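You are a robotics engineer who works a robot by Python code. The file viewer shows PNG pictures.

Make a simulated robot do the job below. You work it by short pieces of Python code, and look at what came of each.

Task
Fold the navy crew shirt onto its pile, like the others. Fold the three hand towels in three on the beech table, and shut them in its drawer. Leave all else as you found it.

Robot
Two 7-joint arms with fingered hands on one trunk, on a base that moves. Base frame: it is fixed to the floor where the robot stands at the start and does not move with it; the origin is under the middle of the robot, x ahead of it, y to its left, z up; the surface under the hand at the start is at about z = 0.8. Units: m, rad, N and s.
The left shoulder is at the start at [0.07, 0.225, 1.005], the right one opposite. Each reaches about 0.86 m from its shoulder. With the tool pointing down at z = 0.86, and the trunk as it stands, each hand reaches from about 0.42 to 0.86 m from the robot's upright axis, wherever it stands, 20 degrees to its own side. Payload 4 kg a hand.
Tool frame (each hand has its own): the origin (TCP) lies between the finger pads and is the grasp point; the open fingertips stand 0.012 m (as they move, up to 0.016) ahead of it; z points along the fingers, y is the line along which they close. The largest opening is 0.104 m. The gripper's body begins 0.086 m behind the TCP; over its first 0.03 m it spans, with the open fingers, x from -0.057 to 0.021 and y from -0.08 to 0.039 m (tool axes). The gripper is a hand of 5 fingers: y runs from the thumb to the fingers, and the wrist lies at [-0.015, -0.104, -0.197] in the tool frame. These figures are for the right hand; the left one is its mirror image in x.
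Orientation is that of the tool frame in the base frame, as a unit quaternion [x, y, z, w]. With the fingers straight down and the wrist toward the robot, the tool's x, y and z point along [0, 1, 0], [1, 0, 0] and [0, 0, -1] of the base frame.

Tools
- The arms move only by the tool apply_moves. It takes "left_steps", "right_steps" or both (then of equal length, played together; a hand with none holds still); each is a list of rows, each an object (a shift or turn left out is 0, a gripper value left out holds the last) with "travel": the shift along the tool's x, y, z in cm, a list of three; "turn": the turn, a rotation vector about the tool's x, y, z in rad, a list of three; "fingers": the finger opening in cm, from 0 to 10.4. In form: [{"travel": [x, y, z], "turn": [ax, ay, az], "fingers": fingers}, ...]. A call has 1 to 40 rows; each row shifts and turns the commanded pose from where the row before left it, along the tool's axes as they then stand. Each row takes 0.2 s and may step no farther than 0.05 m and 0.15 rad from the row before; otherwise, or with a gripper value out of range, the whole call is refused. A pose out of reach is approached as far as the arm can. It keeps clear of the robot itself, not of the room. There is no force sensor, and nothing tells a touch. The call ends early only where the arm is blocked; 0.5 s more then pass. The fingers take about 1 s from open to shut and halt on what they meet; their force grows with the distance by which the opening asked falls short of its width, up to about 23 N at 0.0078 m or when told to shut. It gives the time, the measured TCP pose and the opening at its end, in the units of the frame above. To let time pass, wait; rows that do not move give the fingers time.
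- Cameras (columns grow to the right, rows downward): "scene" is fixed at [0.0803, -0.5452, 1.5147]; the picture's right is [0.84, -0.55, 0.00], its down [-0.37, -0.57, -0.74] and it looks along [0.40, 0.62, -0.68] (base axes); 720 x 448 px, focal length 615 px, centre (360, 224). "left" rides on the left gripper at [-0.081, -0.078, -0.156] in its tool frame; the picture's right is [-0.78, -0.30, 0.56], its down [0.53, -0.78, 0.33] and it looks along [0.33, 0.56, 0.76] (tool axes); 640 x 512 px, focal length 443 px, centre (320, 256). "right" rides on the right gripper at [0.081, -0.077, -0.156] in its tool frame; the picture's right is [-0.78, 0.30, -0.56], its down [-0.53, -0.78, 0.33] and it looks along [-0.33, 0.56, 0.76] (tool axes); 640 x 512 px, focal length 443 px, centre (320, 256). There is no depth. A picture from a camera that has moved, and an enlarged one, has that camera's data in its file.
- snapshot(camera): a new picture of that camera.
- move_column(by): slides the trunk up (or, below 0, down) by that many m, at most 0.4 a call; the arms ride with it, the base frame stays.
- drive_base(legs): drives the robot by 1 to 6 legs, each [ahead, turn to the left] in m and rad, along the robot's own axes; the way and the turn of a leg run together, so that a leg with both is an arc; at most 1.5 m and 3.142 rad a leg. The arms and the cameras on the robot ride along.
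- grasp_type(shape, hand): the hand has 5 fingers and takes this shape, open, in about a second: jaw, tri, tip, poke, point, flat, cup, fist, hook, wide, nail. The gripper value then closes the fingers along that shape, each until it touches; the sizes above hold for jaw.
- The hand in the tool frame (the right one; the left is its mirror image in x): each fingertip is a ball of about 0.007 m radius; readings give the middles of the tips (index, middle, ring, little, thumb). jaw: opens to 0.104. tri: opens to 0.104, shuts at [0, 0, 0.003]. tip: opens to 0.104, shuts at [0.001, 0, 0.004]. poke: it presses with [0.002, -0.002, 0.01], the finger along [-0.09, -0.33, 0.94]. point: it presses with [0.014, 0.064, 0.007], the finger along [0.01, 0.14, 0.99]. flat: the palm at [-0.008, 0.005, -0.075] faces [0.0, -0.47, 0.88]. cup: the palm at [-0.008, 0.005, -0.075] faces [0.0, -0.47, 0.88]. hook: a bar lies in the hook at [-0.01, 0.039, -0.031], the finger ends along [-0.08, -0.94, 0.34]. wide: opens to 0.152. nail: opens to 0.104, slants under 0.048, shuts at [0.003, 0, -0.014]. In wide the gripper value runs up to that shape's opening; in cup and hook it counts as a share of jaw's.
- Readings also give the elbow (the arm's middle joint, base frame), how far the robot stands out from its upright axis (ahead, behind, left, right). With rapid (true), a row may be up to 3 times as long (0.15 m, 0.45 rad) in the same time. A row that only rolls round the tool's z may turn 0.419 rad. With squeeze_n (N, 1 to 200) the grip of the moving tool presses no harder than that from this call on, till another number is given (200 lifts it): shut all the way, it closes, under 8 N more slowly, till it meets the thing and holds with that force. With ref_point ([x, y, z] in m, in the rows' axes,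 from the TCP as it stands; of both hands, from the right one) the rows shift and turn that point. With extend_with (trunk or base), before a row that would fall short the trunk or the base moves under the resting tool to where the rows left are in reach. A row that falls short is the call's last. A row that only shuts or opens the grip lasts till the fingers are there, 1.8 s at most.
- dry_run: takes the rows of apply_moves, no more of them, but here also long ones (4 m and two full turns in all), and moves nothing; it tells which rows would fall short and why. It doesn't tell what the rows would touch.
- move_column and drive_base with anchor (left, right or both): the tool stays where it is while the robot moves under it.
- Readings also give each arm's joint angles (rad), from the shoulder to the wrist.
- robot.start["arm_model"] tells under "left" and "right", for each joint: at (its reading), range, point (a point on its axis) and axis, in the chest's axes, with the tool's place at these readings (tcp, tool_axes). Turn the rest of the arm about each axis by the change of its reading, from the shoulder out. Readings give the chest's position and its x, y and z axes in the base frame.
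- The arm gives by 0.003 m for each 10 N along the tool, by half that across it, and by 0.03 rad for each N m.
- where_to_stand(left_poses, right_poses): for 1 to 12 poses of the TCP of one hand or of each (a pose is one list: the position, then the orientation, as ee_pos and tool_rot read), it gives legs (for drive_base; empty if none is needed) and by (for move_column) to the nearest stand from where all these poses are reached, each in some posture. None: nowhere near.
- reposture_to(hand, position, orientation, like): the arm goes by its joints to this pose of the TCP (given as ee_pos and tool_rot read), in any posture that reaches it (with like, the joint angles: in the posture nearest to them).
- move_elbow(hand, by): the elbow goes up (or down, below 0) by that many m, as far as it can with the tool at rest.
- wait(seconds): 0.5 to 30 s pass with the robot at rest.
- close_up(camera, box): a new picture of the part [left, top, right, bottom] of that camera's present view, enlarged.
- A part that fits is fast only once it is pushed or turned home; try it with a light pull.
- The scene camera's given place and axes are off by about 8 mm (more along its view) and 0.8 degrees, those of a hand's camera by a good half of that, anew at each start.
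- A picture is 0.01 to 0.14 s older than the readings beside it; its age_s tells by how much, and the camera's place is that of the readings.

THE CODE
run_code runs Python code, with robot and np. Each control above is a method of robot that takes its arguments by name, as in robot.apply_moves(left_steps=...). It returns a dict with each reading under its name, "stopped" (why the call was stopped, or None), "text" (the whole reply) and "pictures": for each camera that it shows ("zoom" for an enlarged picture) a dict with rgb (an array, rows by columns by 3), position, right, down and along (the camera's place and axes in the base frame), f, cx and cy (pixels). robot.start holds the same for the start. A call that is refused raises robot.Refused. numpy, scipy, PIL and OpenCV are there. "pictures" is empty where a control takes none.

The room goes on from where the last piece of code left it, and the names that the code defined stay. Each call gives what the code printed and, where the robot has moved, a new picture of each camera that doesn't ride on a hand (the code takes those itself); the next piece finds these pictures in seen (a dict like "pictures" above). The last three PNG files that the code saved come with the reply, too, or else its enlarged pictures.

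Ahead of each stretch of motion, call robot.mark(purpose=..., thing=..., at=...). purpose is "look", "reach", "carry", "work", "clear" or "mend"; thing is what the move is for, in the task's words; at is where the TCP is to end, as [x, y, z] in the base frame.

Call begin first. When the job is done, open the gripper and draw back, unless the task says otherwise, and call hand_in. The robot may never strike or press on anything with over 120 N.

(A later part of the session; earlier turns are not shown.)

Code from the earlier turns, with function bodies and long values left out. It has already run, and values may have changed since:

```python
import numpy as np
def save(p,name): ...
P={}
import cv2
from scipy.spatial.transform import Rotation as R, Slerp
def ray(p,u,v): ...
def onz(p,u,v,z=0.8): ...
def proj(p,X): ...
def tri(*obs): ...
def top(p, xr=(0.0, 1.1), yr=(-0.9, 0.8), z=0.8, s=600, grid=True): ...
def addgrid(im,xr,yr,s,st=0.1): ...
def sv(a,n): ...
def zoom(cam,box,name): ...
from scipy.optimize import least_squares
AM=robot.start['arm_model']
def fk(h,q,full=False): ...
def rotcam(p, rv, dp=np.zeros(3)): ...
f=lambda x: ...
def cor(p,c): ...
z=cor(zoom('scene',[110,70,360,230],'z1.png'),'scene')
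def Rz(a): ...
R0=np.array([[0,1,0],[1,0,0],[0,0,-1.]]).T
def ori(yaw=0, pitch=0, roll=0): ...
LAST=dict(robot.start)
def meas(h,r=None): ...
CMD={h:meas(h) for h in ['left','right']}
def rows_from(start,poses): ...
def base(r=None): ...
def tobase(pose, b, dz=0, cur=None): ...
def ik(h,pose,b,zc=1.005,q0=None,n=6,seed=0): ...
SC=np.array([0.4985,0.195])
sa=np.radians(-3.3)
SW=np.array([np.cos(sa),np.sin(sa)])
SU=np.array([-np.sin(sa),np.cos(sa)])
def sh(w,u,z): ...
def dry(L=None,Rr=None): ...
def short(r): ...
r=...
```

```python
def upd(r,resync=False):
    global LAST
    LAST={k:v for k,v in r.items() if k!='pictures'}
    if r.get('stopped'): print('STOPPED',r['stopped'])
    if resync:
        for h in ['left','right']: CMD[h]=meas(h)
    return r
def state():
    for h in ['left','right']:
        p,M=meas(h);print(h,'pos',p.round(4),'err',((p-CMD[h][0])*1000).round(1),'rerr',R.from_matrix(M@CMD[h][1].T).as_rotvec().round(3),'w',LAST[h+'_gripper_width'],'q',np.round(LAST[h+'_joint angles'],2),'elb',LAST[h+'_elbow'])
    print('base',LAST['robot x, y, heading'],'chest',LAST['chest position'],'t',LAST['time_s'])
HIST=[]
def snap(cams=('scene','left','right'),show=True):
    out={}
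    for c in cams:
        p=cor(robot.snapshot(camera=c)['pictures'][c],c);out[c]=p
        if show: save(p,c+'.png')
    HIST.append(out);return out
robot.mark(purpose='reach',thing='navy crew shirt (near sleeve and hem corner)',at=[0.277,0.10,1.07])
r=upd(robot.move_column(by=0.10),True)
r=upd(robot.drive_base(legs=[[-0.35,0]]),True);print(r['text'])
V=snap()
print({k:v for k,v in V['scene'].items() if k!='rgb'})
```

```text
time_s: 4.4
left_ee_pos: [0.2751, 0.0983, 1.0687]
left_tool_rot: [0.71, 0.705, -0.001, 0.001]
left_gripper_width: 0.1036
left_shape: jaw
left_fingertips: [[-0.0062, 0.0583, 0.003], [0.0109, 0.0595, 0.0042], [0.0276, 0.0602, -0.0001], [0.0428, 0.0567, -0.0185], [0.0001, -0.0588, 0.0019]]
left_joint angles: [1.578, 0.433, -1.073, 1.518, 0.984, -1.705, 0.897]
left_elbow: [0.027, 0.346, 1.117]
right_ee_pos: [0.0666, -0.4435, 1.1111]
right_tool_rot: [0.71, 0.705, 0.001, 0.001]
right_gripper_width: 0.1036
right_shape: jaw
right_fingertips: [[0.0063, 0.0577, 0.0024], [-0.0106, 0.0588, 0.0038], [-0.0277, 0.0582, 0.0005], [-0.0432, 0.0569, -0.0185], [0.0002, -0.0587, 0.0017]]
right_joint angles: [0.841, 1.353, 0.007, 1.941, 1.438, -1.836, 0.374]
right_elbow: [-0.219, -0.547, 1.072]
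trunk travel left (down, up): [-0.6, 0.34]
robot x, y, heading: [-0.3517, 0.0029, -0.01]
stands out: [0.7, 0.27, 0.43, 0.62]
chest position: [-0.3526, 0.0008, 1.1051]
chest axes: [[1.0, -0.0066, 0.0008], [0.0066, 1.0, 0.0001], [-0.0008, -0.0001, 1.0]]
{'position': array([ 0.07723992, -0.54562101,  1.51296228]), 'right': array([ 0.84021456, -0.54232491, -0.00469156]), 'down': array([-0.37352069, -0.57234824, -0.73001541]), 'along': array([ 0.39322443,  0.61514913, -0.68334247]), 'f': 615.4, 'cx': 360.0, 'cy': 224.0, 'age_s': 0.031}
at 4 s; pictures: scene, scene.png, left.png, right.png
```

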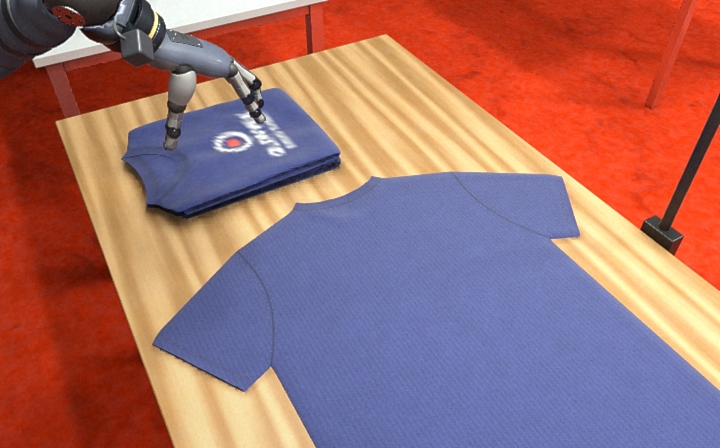

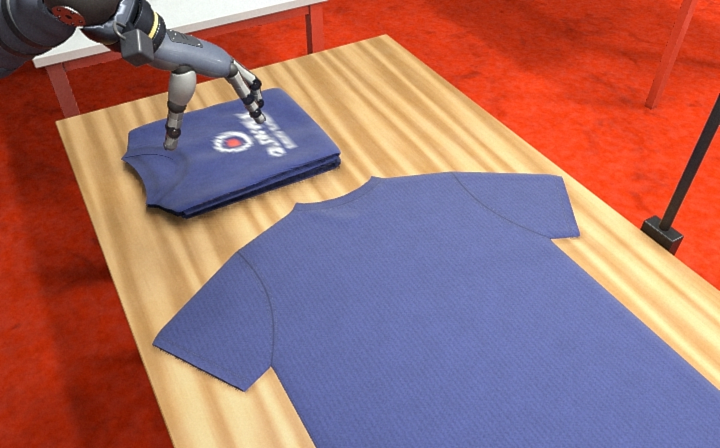

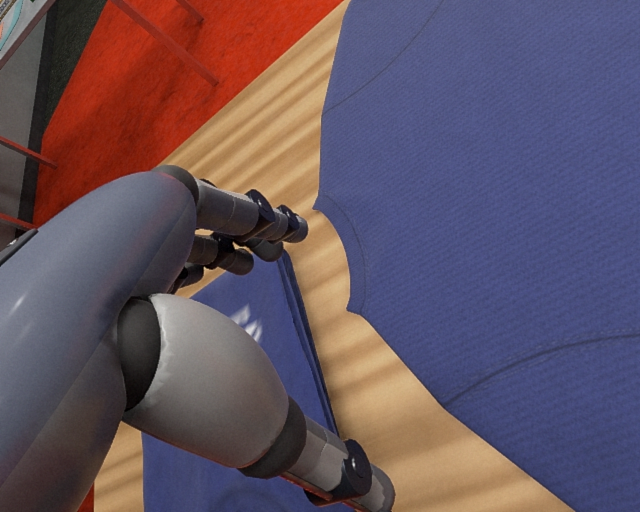

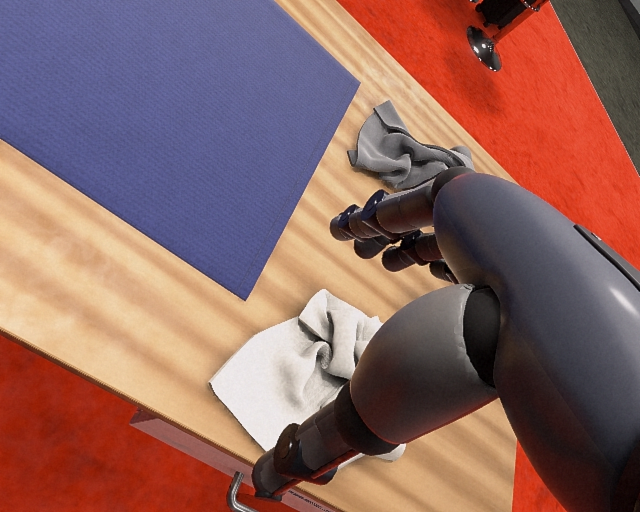

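```python
XR=(-0.1,1.0);YR=(-1.2,0.8)
sv(top(V['scene'],XR,YR,0.801,550),'t1.png')
a=top(V['left'],XR,YR,0.801,550,grid=False);b=top(V['right'],XR,YR,0.801,550,grid=False)
m=np.where(b.sum(-1,keepdims=True)>0,b,a)
sv(addgrid(m,XR,YR,550),'t2.png')
z=zoom('right',[120,372,360,512],'z1.png')
S=V['scene']
print('near cuff top',onz(S,153,345,.802),'table corners',onz(S,56,121),onz(S,386,35),onz(S,173,447))
print('hem near',onz(V['right'],246,300,.802),'hem far',onz(V['right'],361,83,.802),'edge',onz(V['right'],0,329),onz(V['right'],330,503),onz(V['right'],515,440))
print(tri((V['right'],361,83),(P['right'],345,197)))
print(tri((V['left'],312,208),(S,372,177)),tri((V['left'],346,309),(S,297,203)),tri((V['left'],444,407),(S,239,250)))
```

```text
near cuff top [0.10925403 0.04450773 0.802     ] table corners [0.12914562 0.70317608 0.8       ] [0.92073281 0.6464481  0.8       ] [ 0.07916795 -0.11432216  0.8       ]
hem near [ 0.21505865 -0.49851122  0.802     ] hem far [ 0.70364079 -0.52638434  0.802     ] edge [ 0.07373816 -0.30928784  0.8       ] [ 0.05306647 -0.68654944  0.8       ] [ 0.24506473 -1.00457861  0.8       ]
(array([ 0.71229469, -0.52768247,  0.795841  ]), [array([-0.5, -0.1]), array([0.8, 0.1])])
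(array([0.56945692, 0.18128555, 0.81082934]), [array([1.1, 0.9]), array([ 0.4, -1. ])]) (array([0.41838298, 0.18977212, 0.81209107]), [array([0.2, 0.2]), array([ 0.1, -0.2])]) (array([0.28210916, 0.13451048, 0.81749531]), [array([-0.9, -2.3]), array([-1.2,  0.5])])
at 4 s; pictures: t1.png, t2.png, z1.png
```

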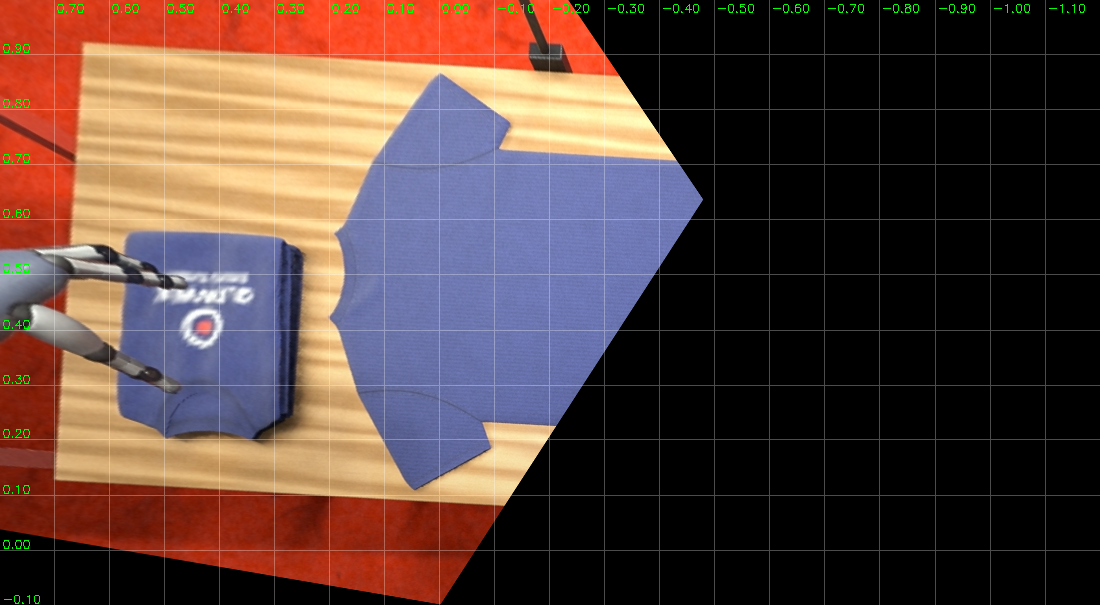

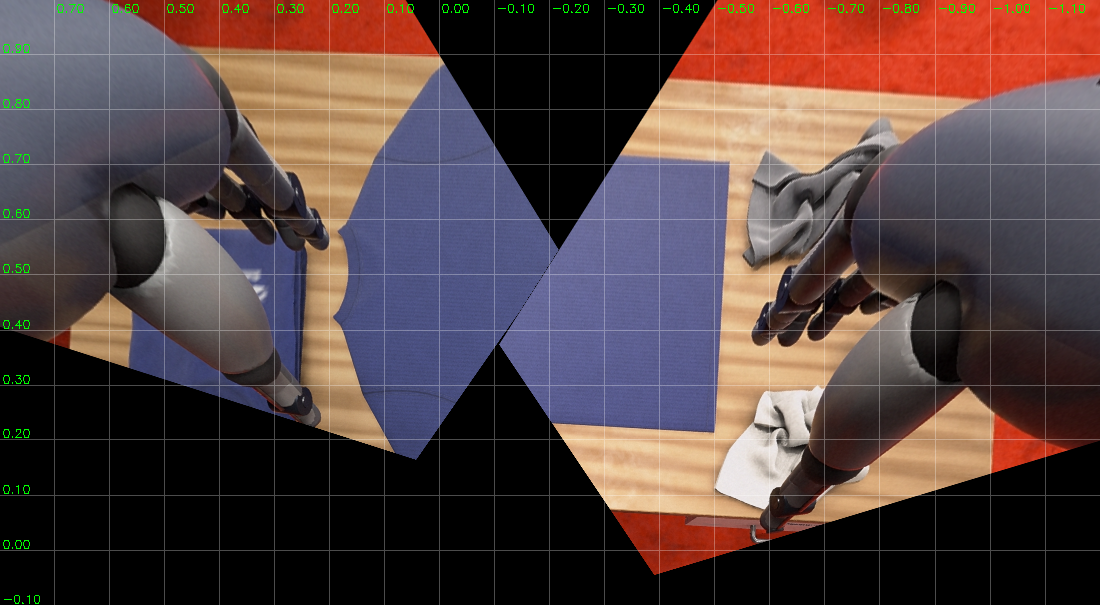

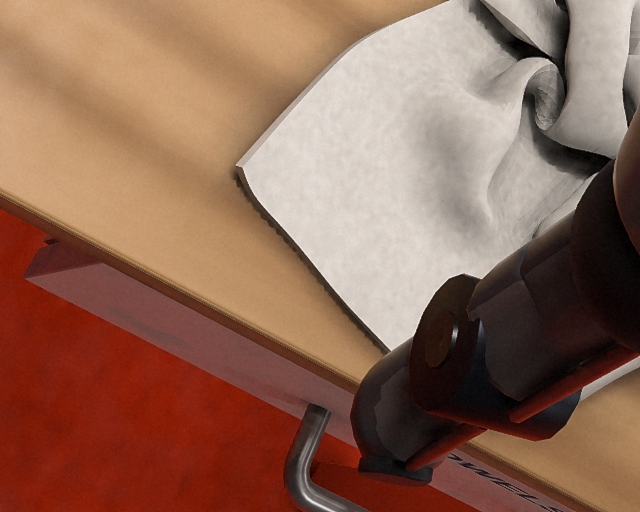

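```python
from scipy.interpolate import PchipInterpolator
FING={'left':10.4,'right':10.4}
def ang(A,B): return np.linalg.norm(R.from_matrix(A.T@B).as_rotvec())
def curve(h,wps,start=None):
    # returns function of s in [0,1] -> (pos,R,fingers); wps: (pos,R[,fingers]); evenly timed knots unless 4th entry gives knot
    s0=start or (CMD[h][0],CMD[h][1],FING[h])
    Ps=[np.array(s0[0],float)];Ms=[s0[1]];Fs=[s0[2]];K=[0.]
    for w in wps:
        Ps.append(np.array(w[0],float) if w[0] is not None else Ps[-1]);Ms.append(w[1] if w[1] is not None else Ms[-1]);Fs.append(w[2] if len(w)>2 and w[2] is not None else Fs[-1])
        K.append(w[3] if len(w)>3 else K[-1]+max(np.linalg.norm(Ps[-1]-Ps[-2]),ang(Ms[-1],Ms[-2])/3,0.003))
    K=np.array(K)/K[-1]
    fp=PchipInterpolator(K,np.array(Ps));sl=Slerp(K,R.from_matrix(np.array(Ms)))
    return lambda s:(fp(s),sl(min(max(s,0),1)).as_matrix(),float(np.interp(s,K,Fs)))
def plan(L=None,Rr=None,v=0.04,w=0.12,nmin=1,ease=True):
    cs={h:curve(h,x) for h,x in [('left',L),('right',Rr)] if x}
    for n in range(nmin,200):
        t=np.arange(n+1)/n
        s=(0.5*t+0.5*(3*t**2-2*t**3)) if ease else t
        out={h:[c(x) for x in s] for h,c in cs.items()}
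        if all(np.linalg.norm(a[0]-b[0])<=v and ang(a[1],b[1])<=w for o in out.values() for a,b in zip(o,o[1:])): break
    res={}
    for h,o in out.items():
        f=FING[h];lst=[]
        fin=o[-1][2]
        for i,e in enumerate(o[1:]):
            g=e[2]
            if abs(g-fin)<0.35: g=fin
            if abs(g-f)>=0.31 or (g==fin and abs(g-f)>1e-6): f=g;lst.append((e[0],e[1],g))
            else: lst.append((e[0],e[1],None))
        res[h]=lst
    return res
def run(res,check=True,**kw):
    n=len(next(iter(res.values())))
    for i in range(0,n,40):
        a={h+'_steps':rows_from(CMD[h],o[i:i+40]) for h,o in res.items()}
        if check:
            d=robot.dry_run(**a)
            if 'short' in d['text']:
                print('DRY:',short(d));return None
        r=upd(robot.apply_moves(**a,**kw))
        for h,o in res.items():
            seg=o[i:i+40];CMD[h]=(np.array(seg[-1][0],float),seg[-1][1])
            for e in seg:
                if len(e)>2 and e[2] is not None: FING[h]=e[2]
        if r.get('stopped') or 'short' in r['text']:
            print(r['text']);
            for h in res: CMD[h]=meas(h)
            return None
    return r
def go(L=None,Rr=None,v=0.04,w=0.12,nmin=1,ease=True,check=True,**kw):
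    return run(plan(L,Rr,v,w,nmin,ease),check,**kw)
def tips(h):
    p,M=meas(h);return np.array(LAST[h+'_fingertips'])@M.T+p
def dirv(yaw): return np.array([np.cos(np.radians(yaw)),np.sin(np.radians(yaw)),0])
gL=np.array([0.109,0.044,0])+0.038*dirv(-14)
gR=np.array([0.213,-0.498,0])+0.033*dirv(-3.3)+0.04*dirv(86.7)
robot.mark(purpose='reach',thing='navy crew shirt (near sleeve tip and hem corner)',at=[gL[0],gL[1],0.815])
r=upd(robot.drive_base(legs=[[0,-0.27]]),True)
state()
r=go([(gL+[0,0,0.86],ori(-14),5.0)],[(gR+[0,0,0.86],ori(-3.3),5.0)])
state();print(LAST['left_fingertips'],LAST['right_fingertips'])
V=snap()
```

```text
left pos [ 0.279  -0.0731  1.0682] err [0. 0. 0.] rerr [0. 0. 0.] w 0.1036 q [ 1.58  0.44 -1.07  1.52  0.98 -1.7   0.9 ] elb [0.106, 0.233, 1.117]
right pos [-0.0668 -0.5398  1.1103] err [0. 0. 0.] rerr [0. 0. 0.] w 0.1036 q [ 0.84  1.35  0.01  1.94  1.44 -1.83  0.37] elb [-0.371, -0.563, 1.072]
base [-0.3524, 0.0008, -0.278] chest [-0.3519, 0.0003, 1.1051] t 6.1
left pos [0.1465 0.036  0.86  ] err [0.6 1.2 0. ] rerr [ 0.001 -0.002 -0.005] w 0.0503 q [ 1.07  0.9  -1.19  2.29  0.7  -1.58  1.28] elb [0.034, 0.382, 1.006]
right pos [ 0.2488 -0.4594  0.8593] err [ 0.6  0.6 -0.7] rerr [ 0.     0.003 -0.003] w 0.0473 q [ 1.01  0.57 -0.64  1.24  0.83 -1.27  0.1 ] elb [-0.153, -0.465, 0.967]
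base [-0.3524, 0.0008, -0.278] chest [-0.3515, 0.0009, 1.1045] t 9.1
[[-0.0055, 0.0316, 0.0041], [0.01, 0.0315, 0.0042], [0.0275, 0.0332, 0.0003], [0.0432, 0.0347, -0.0119], [0.0004, -0.033, 0.0028]] [[0.0057, 0.0311, 0.0043], [-0.0111, 0.0319, 0.0037], [-0.0272, 0.0335, 0.0008], [-0.0429, 0.0357, -0.0117], [0.001, -0.0299, 0.0025]]
at 9 s; pictures: scene, scene.png, left.png, right.png
```

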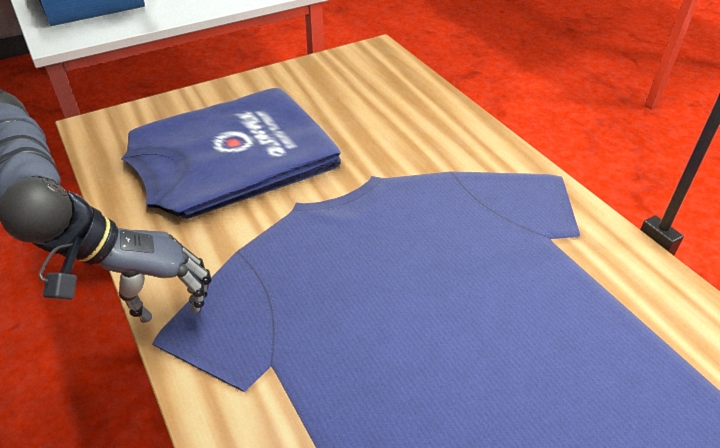

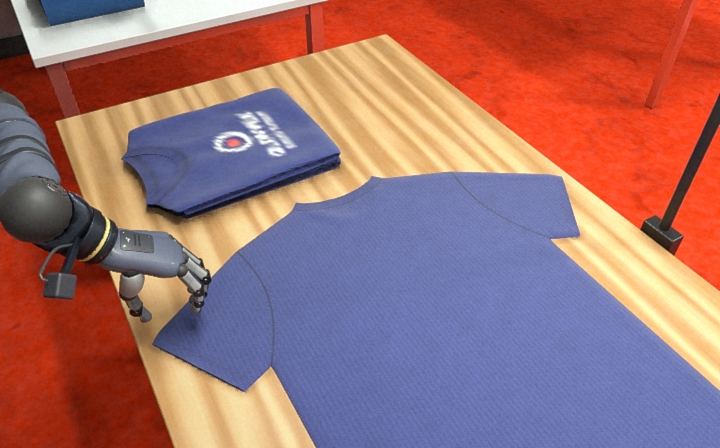

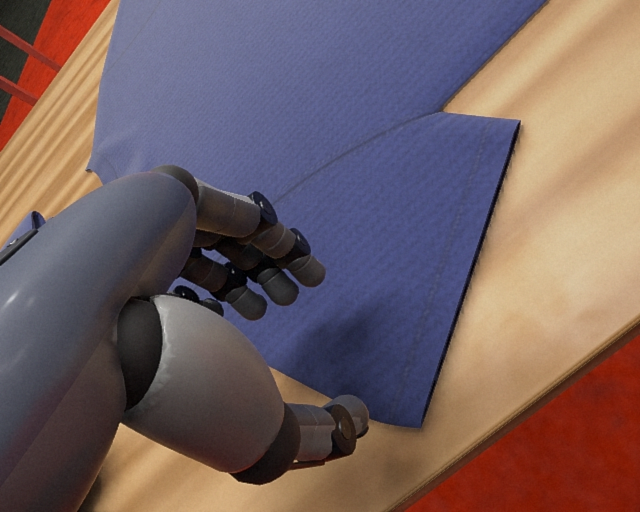

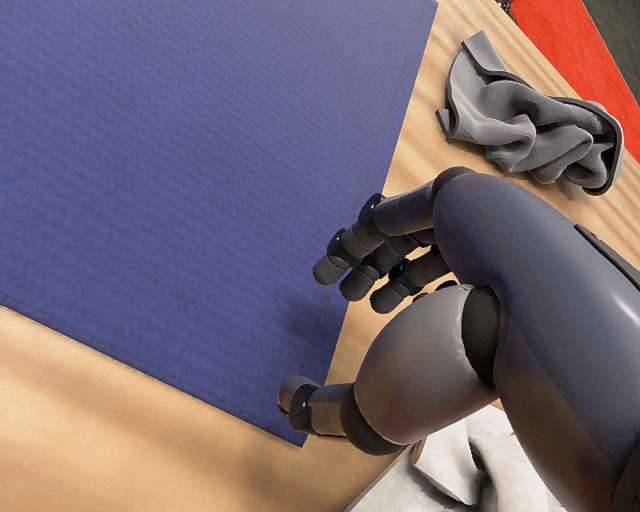

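```python
print(tri((V['right'],302,446),(HIST[0]['right'],246,300)))
print(tri((V['right'],437,2),(P['right'],345,197),(HIST[0]['right'],361,83)))
print(tri((V['left'],422,427),(V['scene'],153,345)),tri((V['left'],520,120),(V['scene'],246,391)),tri((V['left'],442,111),(V['scene'],272,367)))
print(tri((V['left'],86,169),(HIST[0]['left'],346,309)))
for z in [0.8,0.803,0.806]: print(z,onz(V['left'],422,427,z),onz(V['right'],302,446,z))
print(tips('left'),tips('right'))
z=zoom('left',[300,330,500,490],'z1.png');z=zoom('right',[220,340,420,500],'z2.png')
```

```text
(array([ 0.21775874, -0.50034078,  0.79775519]), [array([-1.3,  0.6]), array([ 0.6, -0.2])])
(array([ 0.70616137, -0.52464031,  0.80142478]), [array([0.6, 1.9]), array([0.3, 0.2]), array([-0.6, -1.2])])
(array([0.10775362, 0.03942775, 0.80697425]), [array([-2.9, -1.6]), array([-0.7,  0.8])]) (array([ 0.18519788, -0.09936902,  0.81085526]), [array([-1.4, -0.4]), array([-0.3,  0.5])]) (array([ 0.23048304, -0.08337626,  0.80773317]), [array([-1.8, -0.4]), array([-0.3,  0.7])])
(array([0.38273409, 0.13543188, 0.88540493]), [array([-22.,  22.]), array([ 19.5, -16.5])])
0.8 [0.10825059 0.04084785 0.8       ] [ 0.21786749 -0.49971286  0.8       ]
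0.803 [0.10743918 0.0399416  0.803     ] [ 0.2173037  -0.49795709  0.803     ]
0.806 [0.10662778 0.03903535 0.806     ] [ 0.21673991 -0.49620132  0.806     ]
[[0.17577109 0.02287525 0.85593009]
 [0.17950024 0.03792044 0.85585443]
 [0.18546105 0.05445454 0.85978413]
 [0.19077065 0.06928352 0.87201072]
 [0.11462427 0.04453659 0.85716016]] [[ 0.28017676 -0.45560127  0.85491157]
 [ 0.27995542 -0.47241888  0.85551075]
 [ 0.28058166 -0.48858663  0.8584076 ]
 [ 0.28185827 -0.50439243  0.87090268]
 [ 0.21900918 -0.45658351  0.85688449]]
at 9 s; pictures: z1.png, z2.png
```

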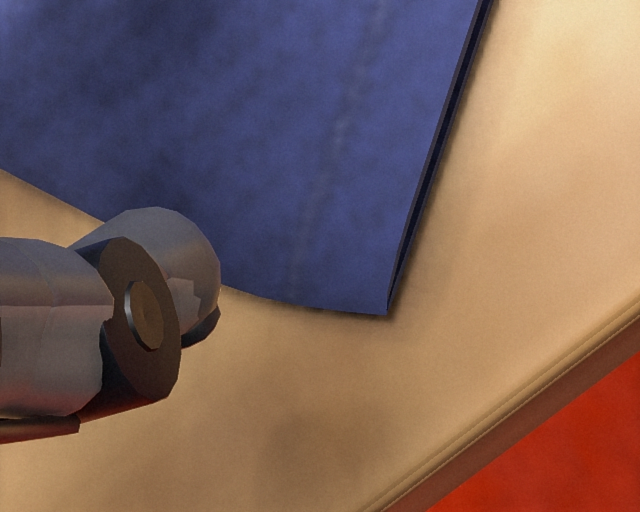

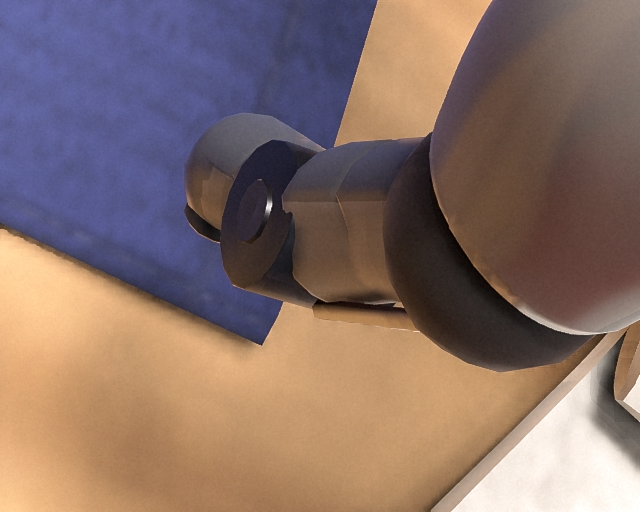

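```python
gL=np.array([0.150,0.029,0]);gR=np.array([0.257,-0.464,0])
def brief():
    s=''
    for h in ['left','right']:
        p,M=meas(h);t=np.array(LAST[h+'_fingertips'])
        s+='%s cmdz %.4f err %s rerr %s w %.4f tipz %s tooltipz %s\n'%(h[0],CMD[h][0][2],((p-CMD[h][0])*1000).round(1),(R.from_matrix(M@CMD[h][1].T).as_rotvec()*1000).round(0),LAST[h+'_gripper_width'],(tips(h)[[0,1,2,4],2]-0.007).round(4),(t[[0,1,2,4],2]*1000).round(1))
    print(s,end='')
go([(gL+[0,0,0.817],ori(-14,1))],[(gR+[0,0,0.817],ori(-3.3,1))],v=0.015);brief()
for z in [0.814,0.812]:
    go([(gL+[0,0,z],None)],[(gR+[0,0,z],None)]);brief()
V=snap()
```

```text
l cmdz 0.8170 err [ 0.4  1.4 -0.2] rerr [ 3. -4.  1.] w 0.0503 tipz [0.8063 0.8063 0.8103 0.8063] tooltipz [4.1 4.2 0.3 2.8]
r cmdz 0.8170 err [-0.3  0.6 -0.3] rerr [-4.  8.  4.] w 0.0495 tipz [0.806  0.8064 0.8093 0.8068] tooltipz [4.  3.7 0.8 2.6]
l cmdz 0.8140 err [0.5 1.4 0.5] rerr [ 3. -4.  2.] w 0.0503 tipz [0.804 0.804 0.808 0.804] tooltipz [4.1 4.2 0.3 2.8]
r cmdz 0.8140 err [0.  0.5 0.6] rerr [-4.  8.  4.] w 0.0495 tipz [0.8039 0.8043 0.8072 0.8047] tooltipz [4.  3.7 0.8 2.6]
l cmdz 0.8120 err [0.5 1.3 1.7] rerr [ 1. -6.  2.] w 0.0503 tipz [0.8033 0.8032 0.8072 0.8032] tooltipz [4.1 4.2 0.3 2.8]
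r cmdz 0.8120 err [-0.5  1.1  2.1] rerr [-4.  5.  4.] w 0.0496 tipz [0.8035 0.8039 0.8068 0.8041] tooltipz [4.  3.7 0.8 2.6]
at 12 s; pictures: scene, scene.png, left.png, right.png
```

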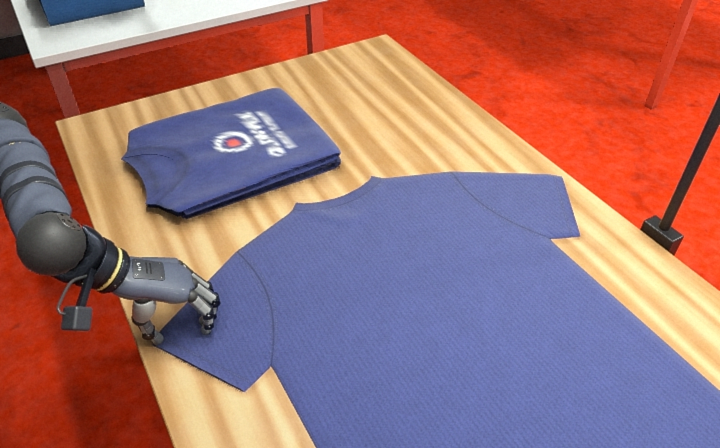

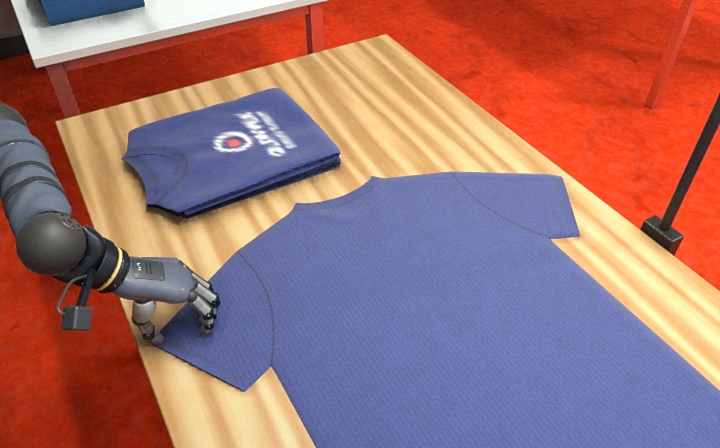

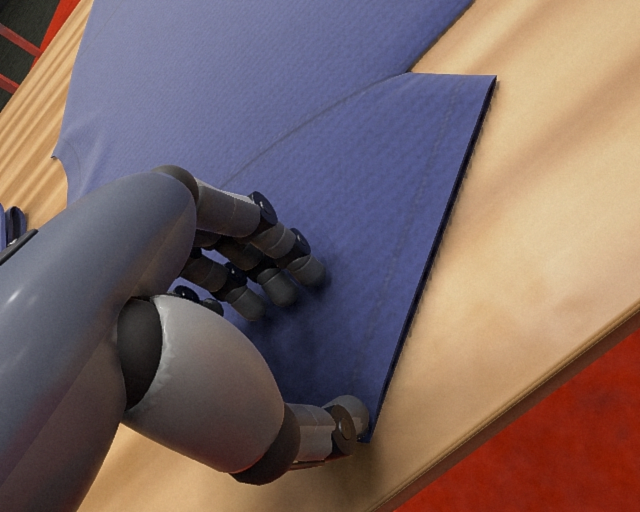

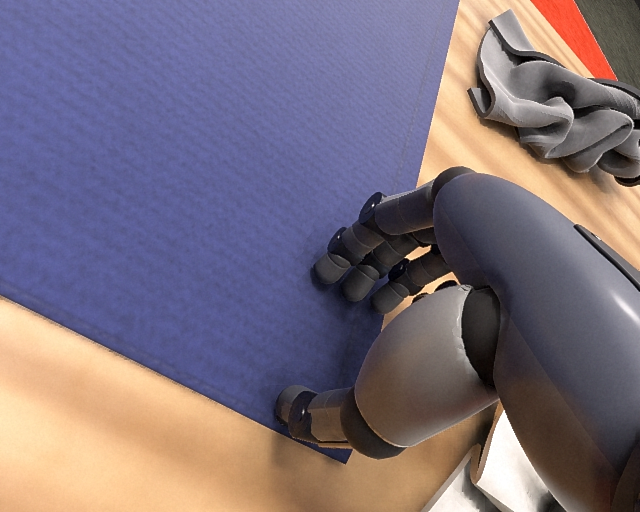

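```python
def fingers(hs,vals,dz=0):
    res={h:[(CMD[h][0]+[0,0,dz*(i+1)/len(vals)],CMD[h][1],v) for i,v in enumerate(vals)] for h in hs}
    return run(res,check=False)
B=['left','right']
robot.mark(purpose='work',thing='navy crew shirt (fold the near side in)',at=sh(0.066,-0.19,0.825).tolist())
fingers(B,[4.3,3.6,2.9,2.2,1.5,0.8,0.0]);brief()
V=snap(show=False)
zoom('left',[200,220,480,444],'z1.png');zoom('right',[160,220,440,444],'z2.png');print(LAST['time_s'])
```

```text
l cmdz 0.8120 err [0.4 1.6 1.1] rerr [ 1. -6.  2.] w 0.0100 tipz [0.8032 0.8051 0.8064 0.807 ] tooltipz [ 3.1  1.2  0.  -0.9]
r cmdz 0.8120 err [-0.7  1.3  1.6] rerr [-4.  5.  4.] w 0.0117 tipz [0.8036 0.8038 0.8063 0.8076] tooltipz [ 3.1  3.   0.5 -1. ]
13.8
at 14 s; pictures: scene, z1.png, z2.png
```

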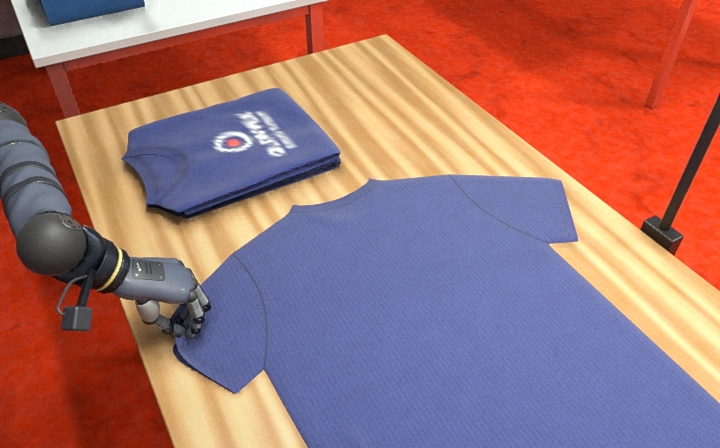

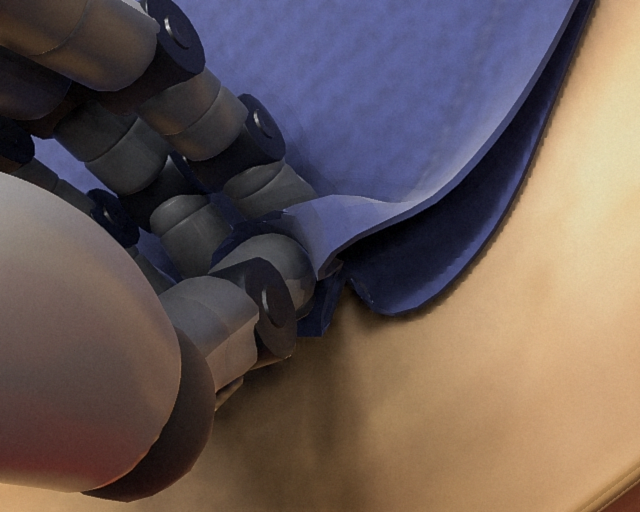

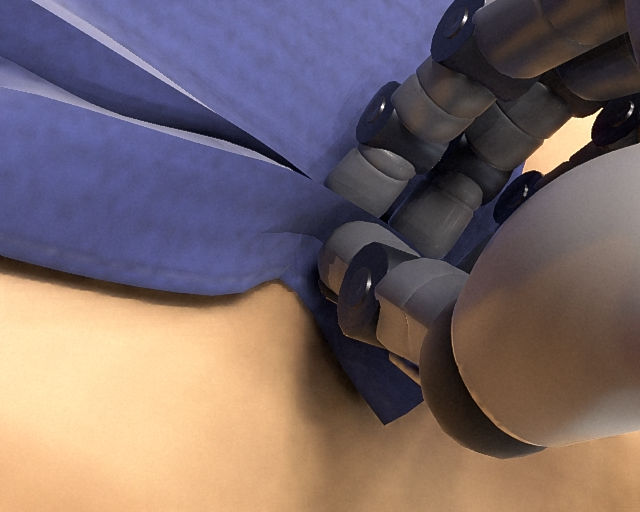

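```python
def blue(im):
    im=im.astype(int);return ((im[...,2]>im[...,0]+18)&(im[...,2]>im[...,1]+12))
S=V['scene'];S0=HIST[0]['scene']
a=top(S,(0.05,0.95),(-0.5,0.3),0.804,1000,False);b=top(S0,(0.05,0.95),(-0.5,0.3),0.804,1000,False)
e=cv2.Canny(blue(b).astype(np.uint8)*255,50,100)>0
a[e]=[255,0,0];sv(addgrid(a,(0.05,0.95),(-0.5,0.3),1000),'t1.png')
for k,(u,v) in {'near collar':(292,206),'far collar':(369,180),'far cuff top':(561,180),'far armpit':(549,244),'near armpit':(265,370),'far side':(719,399),'near side':(305,446)}.items(): print(k,onz(S,u,v,0.804).round(3))
print(onz(V['right'],458,2,.804),onz(HIST[-2]['right'],458,2,.804))
save(V['right'],'right.png');save(V['left'],'left.png')
```

```text
near collar [0.411 0.196 0.804]
far collar [0.563 0.182 0.804]
far cuff top [ 0.855 -0.009  0.804]
far armpit [ 0.717 -0.115  0.804]
near armpit [ 0.222 -0.079  0.804]
far side [ 0.694 -0.438  0.804]
near side [ 0.215 -0.203  0.804]
[ 0.64668223 -0.5191663   0.804     ] [ 0.64850438 -0.5200797   0.804     ]
at 14 s; pictures: t1.png, right.png, left.png
```

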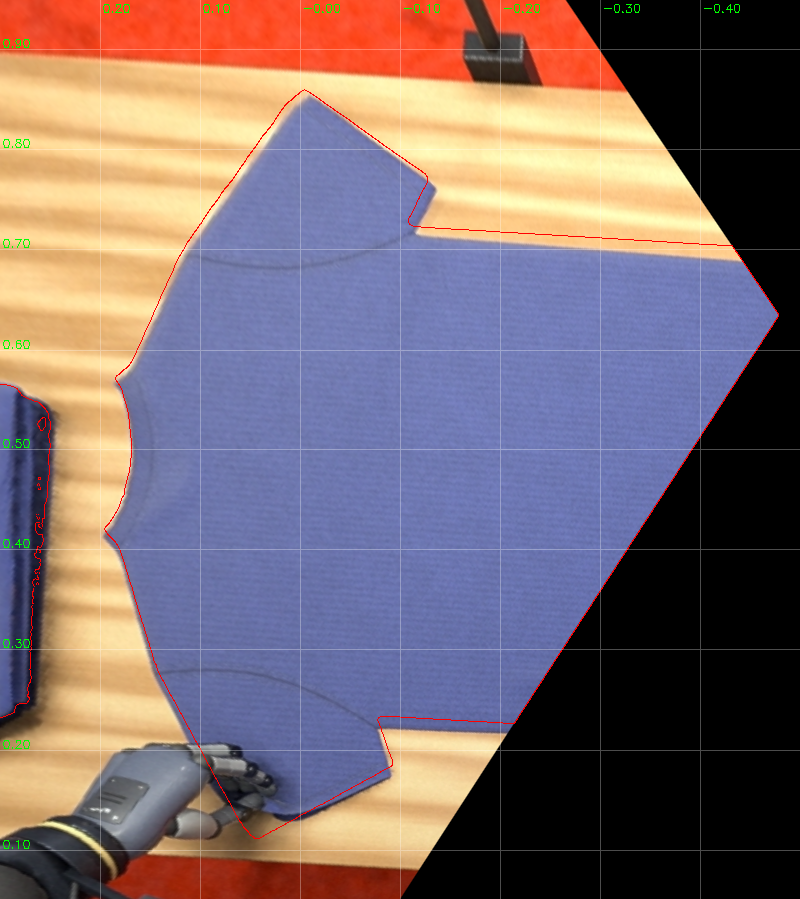

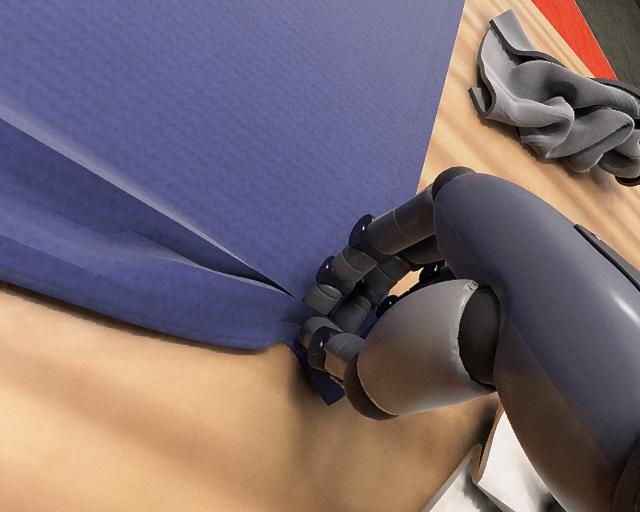

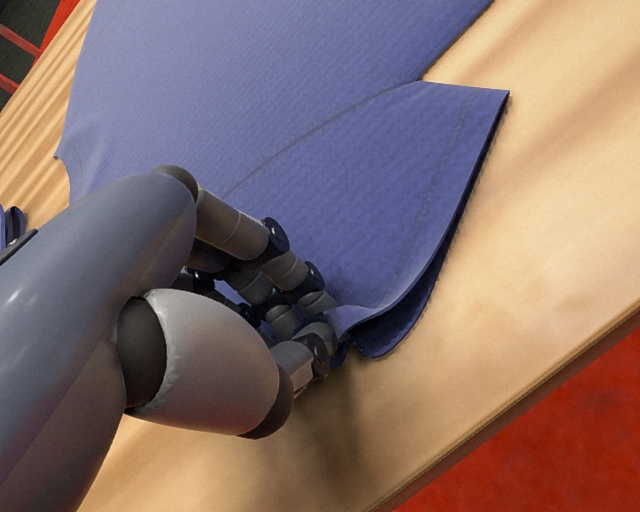

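```python
def setframe(c,deg):
    global SC,SW,SU,SA
    SC=np.array(c);SA=deg;a=np.radians(deg);SW=np.array([np.cos(a),np.sin(a)]);SU=np.array([-np.sin(a),np.cos(a)])
def wu(p): d=np.array(p[:2])-SC;return np.array([d@SW,d@SU]).round(4)
setframe([0.488,0.191],-3.8)
uL=wu(CMD['left'][0])[1];uR=wu(CMD['right'][0])[1];print(wu(CMD['left'][0]),wu(CMD['right'][0]))
r=go([(sh(-0.305,uL,0.865),ori(-12)),(sh(-0.24,uL,0.935),ori(-9)),(sh(-0.115,uL,0.975),ori(-4,-5))],
     [(sh(-0.18,uR,0.826),ori(-3.8)),(sh(-0.16,uR,0.845),ori(-3.8,-5)),(sh(-0.12,uR,0.865),ori(-3.8,-12))],v=0.025)
state();V=snap()
```

```text
[-0.3265 -0.184 ] [-0.1871 -0.6689]
DRY: right hand would fall short: row 14, 15 (row 14: the arm is stretched; short by 0.005 m and 0.017 rad; no clear posture reaches the last pose from here; it does with the base 0.1 m ahead and 0.0 to the left; it does with the tool turned by [-0.035, -0.524, 0.0] rad about the base axes; with extend_with the robot looks for a place from which the rows are in reach)
left pos [0.1504 0.0306 0.8131] err [0.4 1.6 1.1] rerr [ 0.001 -0.006  0.002] w 0.01 q [ 1.    0.88 -1.28  2.24  0.55 -1.49  1.31] elb [0.027, 0.38, 0.988]
right pos [ 0.2563 -0.4627  0.8136] err [-0.7  1.3  1.6] rerr [-0.004  0.005  0.004] w 0.0117 q [ 0.95  0.55 -0.65  1.16  0.81 -1.15  0.06] elb [-0.156, -0.456, 0.95]
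base [-0.3524, 0.0008, -0.278] chest [-0.3521, 0.0012, 1.105] t 13.8
at 14 s; pictures: scene, scene.png, left.png, right.png
```

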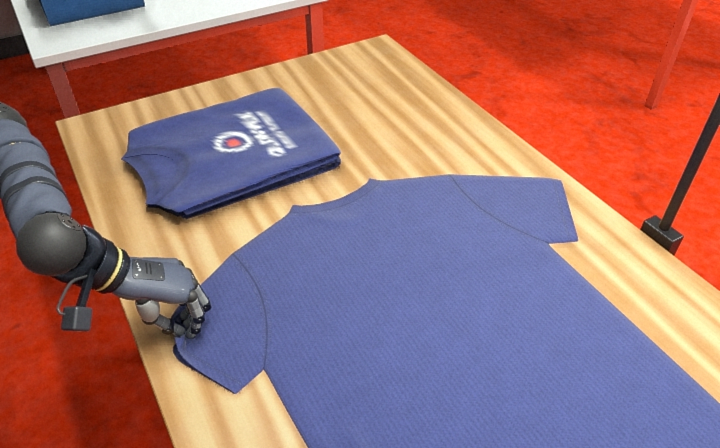

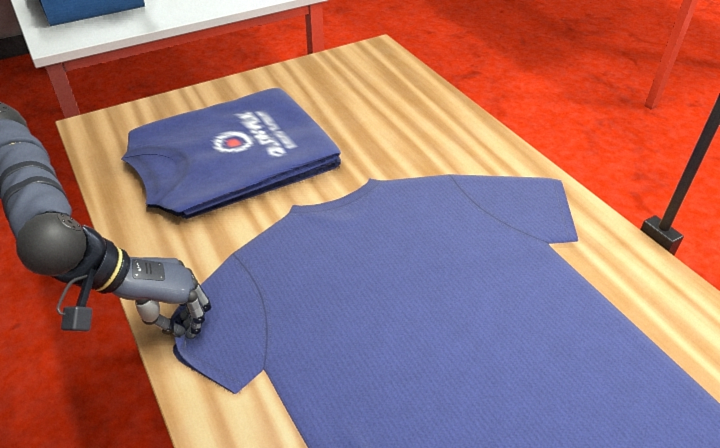

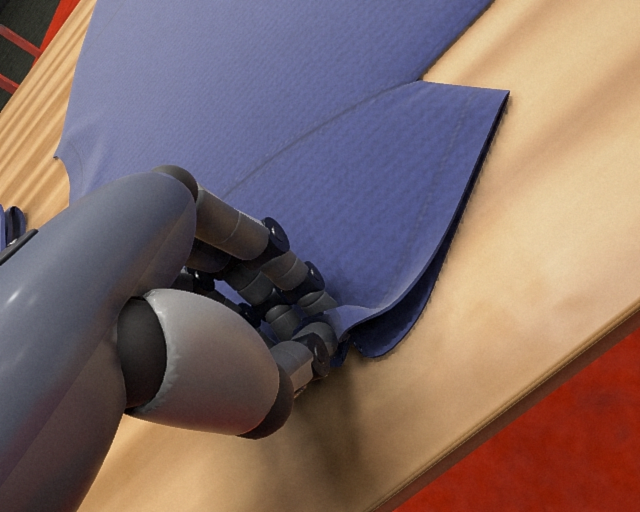

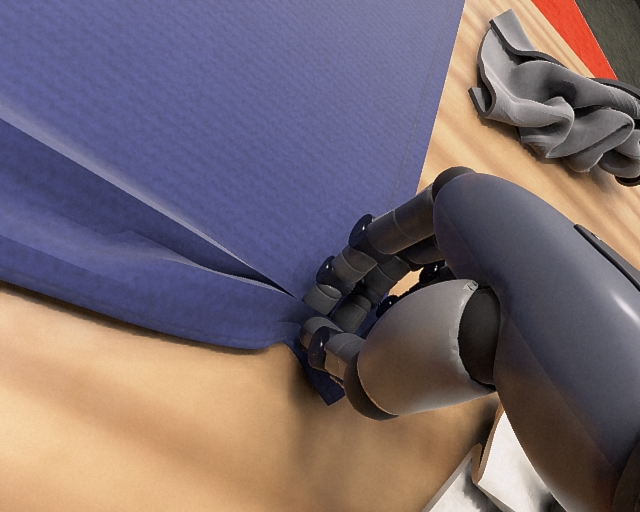

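```python
r=go([(sh(-0.305,uL,0.865),ori(-12)),(sh(-0.24,uL,0.935),ori(-9)),(sh(-0.115,uL,0.975),ori(-4,-5))],
     [(sh(-0.18,uR,0.826),ori(-3.8)),(sh(-0.16,uR,0.847),ori(-3.8,0)),(sh(-0.122,uR,0.868),ori(-3.8,0))],v=0.025)
state();V=snap()
```

```text
left pos [0.3614 0.0161 0.9755] err [0.3 1.1 0.5] rerr [ 0.004 -0.004 -0.001] w 0.0027 q [ 1.44  0.55 -1.09  1.33  0.91 -1.57  0.83] elb [0.099, 0.269, 1.074]
right pos [ 0.3211 -0.467   0.8674] err [-0.8  1.3 -0.6] rerr [-0.    -0.003  0.004] w 0.0075 q [ 1.23  0.36 -0.66  0.73  0.82 -1.14 -0.09] elb [-0.086, -0.417, 1.0131]
base [-0.3524, 0.0008, -0.278] chest [-0.3516, 0.0008, 1.1043] t 17.4
at 18 s; pictures: scene, scene.png, left.png, right.png
```

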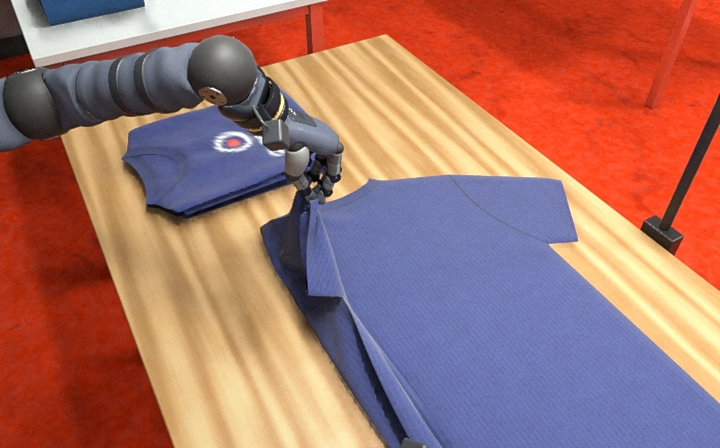

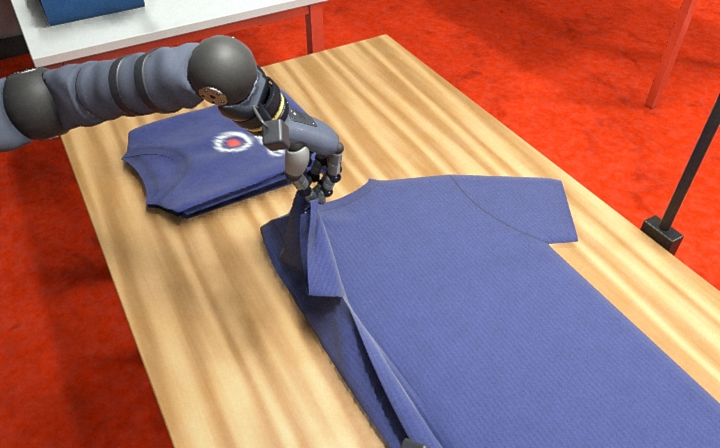

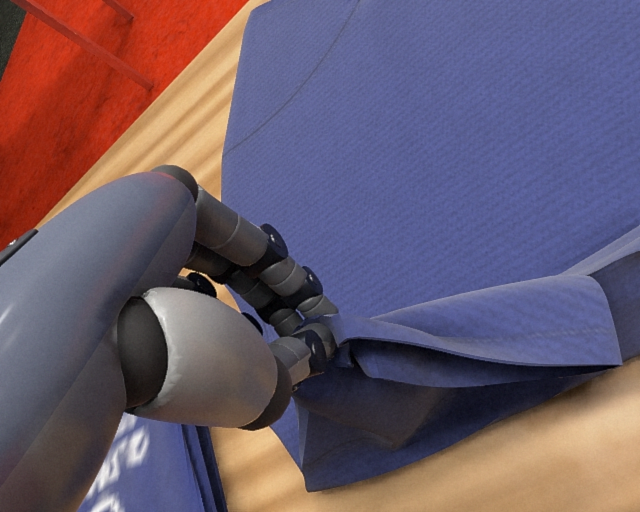

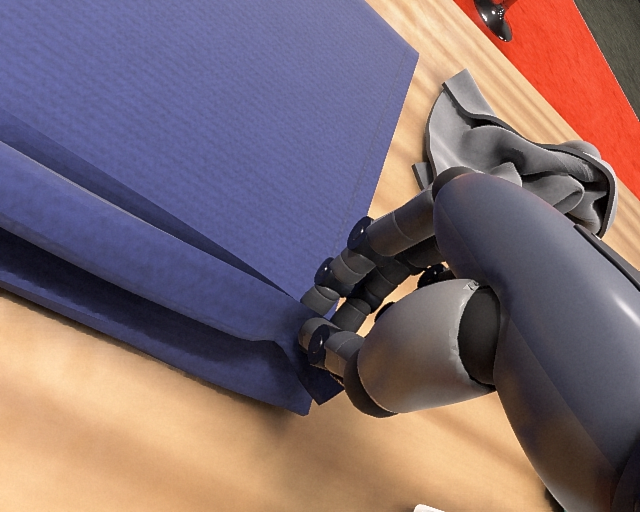

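```python
c0={h:CMD[h] for h in B}
r=upd(robot.drive_base(legs=[[0.17,-0.2]],anchor='both'));print(r['text']);state()
V=snap()
```

```text
time_s: 22.6
left_ee_pos: [0.3573, 0.0165, 0.9754]
left_tool_rot: [0.731, 0.681, -0.03, -0.033]
left_gripper_width: 0.0027
left_shape: jaw
left_fingertips: [[-0.0052, 0.011, 0.0032], [0.0109, 0.009, 0.0049], [0.0277, 0.0033, -0.0005], [0.0419, 0.0043, -0.012], [0.0006, -0.0002, -0.0001]]
left_joint angles: [1.244, 1.239, -0.923, 2.218, 1.138, -1.751, 1.229]
left_elbow: [0.215, 0.325, 1.078]
right_ee_pos: [0.3168, -0.4665, 0.867]
right_tool_rot: [0.73, 0.683, 0.001, -0.001]
right_gripper_width: 0.0075
right_shape: jaw
right_fingertips: [[0.0057, 0.0121, 0.0045], [-0.0115, 0.0116, 0.0052], [-0.0271, 0.0059, 0.0008], [-0.0431, 0.0077, -0.012], [0.0024, -0.0033, 0.0011]]
right_joint angles: [0.962, 0.443, -0.738, 1.532, 0.764, -1.386, 0.276]
right_elbow: [-0.071, -0.525, 0.944]
trunk travel left (down, up): [-0.601, 0.339]
robot x, y, heading: [-0.1979, -0.0595, -0.481]
stands out: [0.7, 0.27, 0.61, 0.43]
chest position: [-0.1981, -0.0597, 1.1059]
chest axes: [[0.8875, -0.4609, -0.0004], [0.4609, 0.8875, -0.0001], [0.0004, -0.0001, 1.0]]
left pos [0.3573 0.0165 0.9754] err [-3.8  1.5  0.4] rerr [ 0.001  0.002 -0.001] w 0.0027 q [ 1.24  1.24 -0.92  2.22  1.14 -1.75  1.23] elb [0.215, 0.325, 1.078]
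right pos [ 0.3168 -0.4665  0.867 ] err [-5.1  1.8 -1. ] rerr [ 0.003 -0.    -0.   ] w 0.0075 q [ 0.96  0.44 -0.74  1.53  0.76 -1.39  0.28] elb [-0.071, -0.525, 0.944]
base [-0.1979, -0.0595, -0.481] chest [-0.1981, -0.0597, 1.1059] t 22.6
at 23 s; pictures: scene, scene.png, left.png, right.png
```

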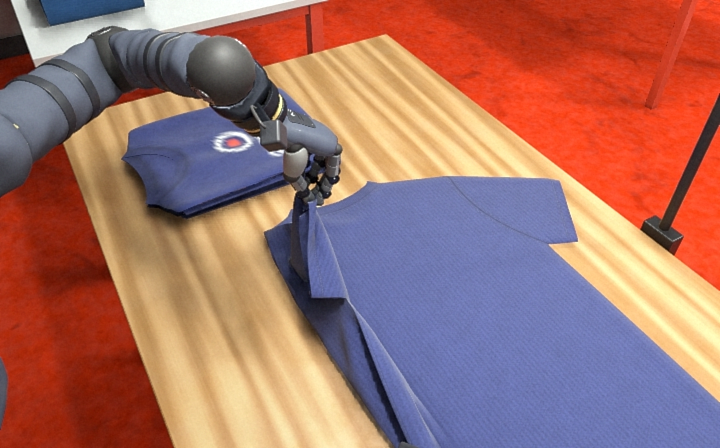

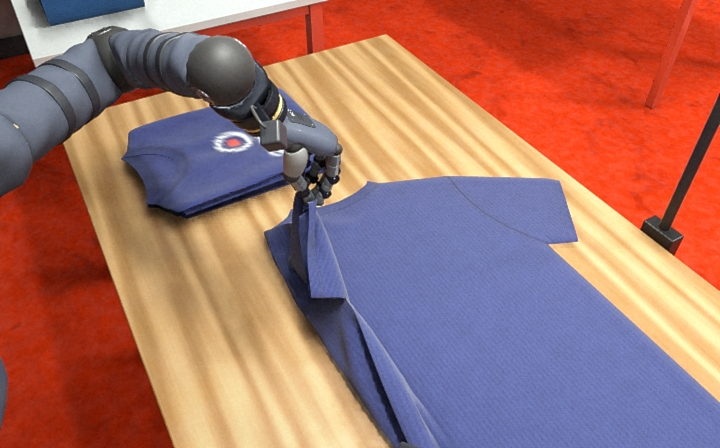

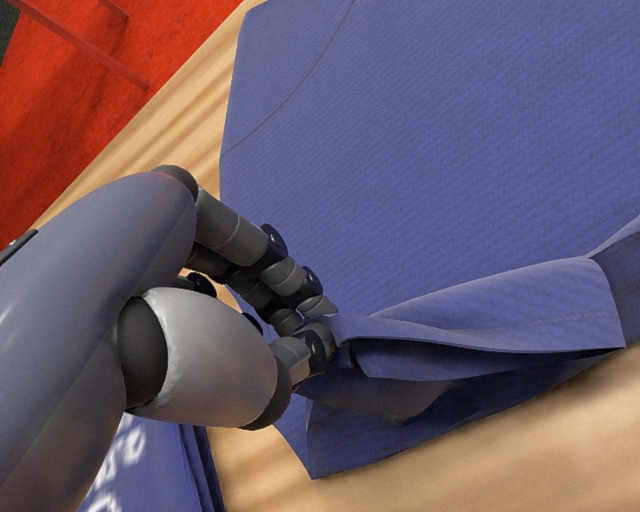

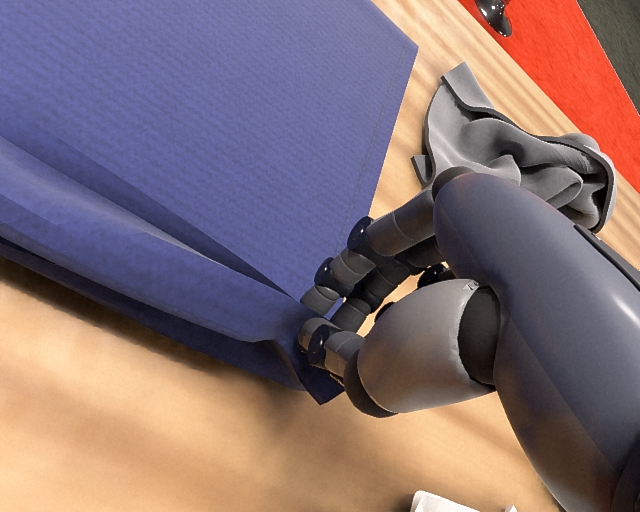

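```python
for h in B: CMD[h]=meas(h)
r=go([(sh(-0.04,uL,0.945),ori(0,-12)),(sh(0.02,uL,0.89),ori(4,-20)),(sh(0.045,uL,0.836),ori(6,-25))],
     [(sh(-0.105,uR,0.862),ori(-3.8,-12)),(sh(-0.09,uR,0.85),ori(-3.8,-25)),(sh(-0.082,uR,0.835),ori(-3.8,-35))],v=0.025)
state();V=snap(show=False)
def topw(p,wr=(-0.4,0.4),ur=(-0.8,0.1),z=0.806,s=1000):
    H=int((wr[1]-wr[0])*s);W=int((ur[1]-ur[0])*s)
    ws=wr[1]-(np.arange(H)+.5)/s; us=ur[1]-(np.arange(W)+.5)/s
    XY=SC+ws[:,None,None]*SW+us[None,:,None]*SU
    X=np.concatenate([XY,np.full((H,W,1),z)],-1)
    uv=proj(p,X);dep=(X-p['position'])@p['along'];uv[dep<0.01]=-100
    im=cv2.remap(np.asarray(p['rgb']).astype(np.uint8),(uv[...,0]-.5).astype(np.float32),(uv[...,1]-.5).astype(np.float32),cv2.INTER_LINEAR)
    im=addgrid(im,wr,ur,s)
    for w in (-0.138,0.138): r_=int((wr[1]-w)*s);cv2.line(im,(0,r_),(W,r_),(255,0,0),1)
    return im
sv(topw(V['scene']),'t1.png');save(V['left'],'left.png');save(V['right'],'right.png')
```

```text
DRY: right hand would fall short: row 11, 12 (row 11: the arm is stretched; short by 0.004 m and 0.035 rad; no clear posture reaches the last pose from here; it does with the base 0.1 m ahead and 0.0 to the left; it does with the tool turned by [0.279, -0.384, -0.209] rad about the base axes; with extend_with the robot looks for a place from which the rows are in reach)
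left pos [0.3573 0.0165 0.9754] err [0. 0. 0.] rerr [0. 0. 0.] w 0.0027 q [ 1.24  1.24 -0.92  2.22  1.14 -1.75  1.23] elb [0.215, 0.325, 1.078]
right pos [ 0.3168 -0.4665  0.867 ] err [0. 0. 0.] rerr [0. 0. 0.] w 0.0075 q [ 0.96  0.44 -0.74  1.53  0.76 -1.39  0.28] elb [-0.071, -0.525, 0.944]
base [-0.1979, -0.0595, -0.481] chest [-0.1981, -0.0597, 1.1059] t 22.6
at 23 s; pictures: scene, t1.png, left.png, right.png
```

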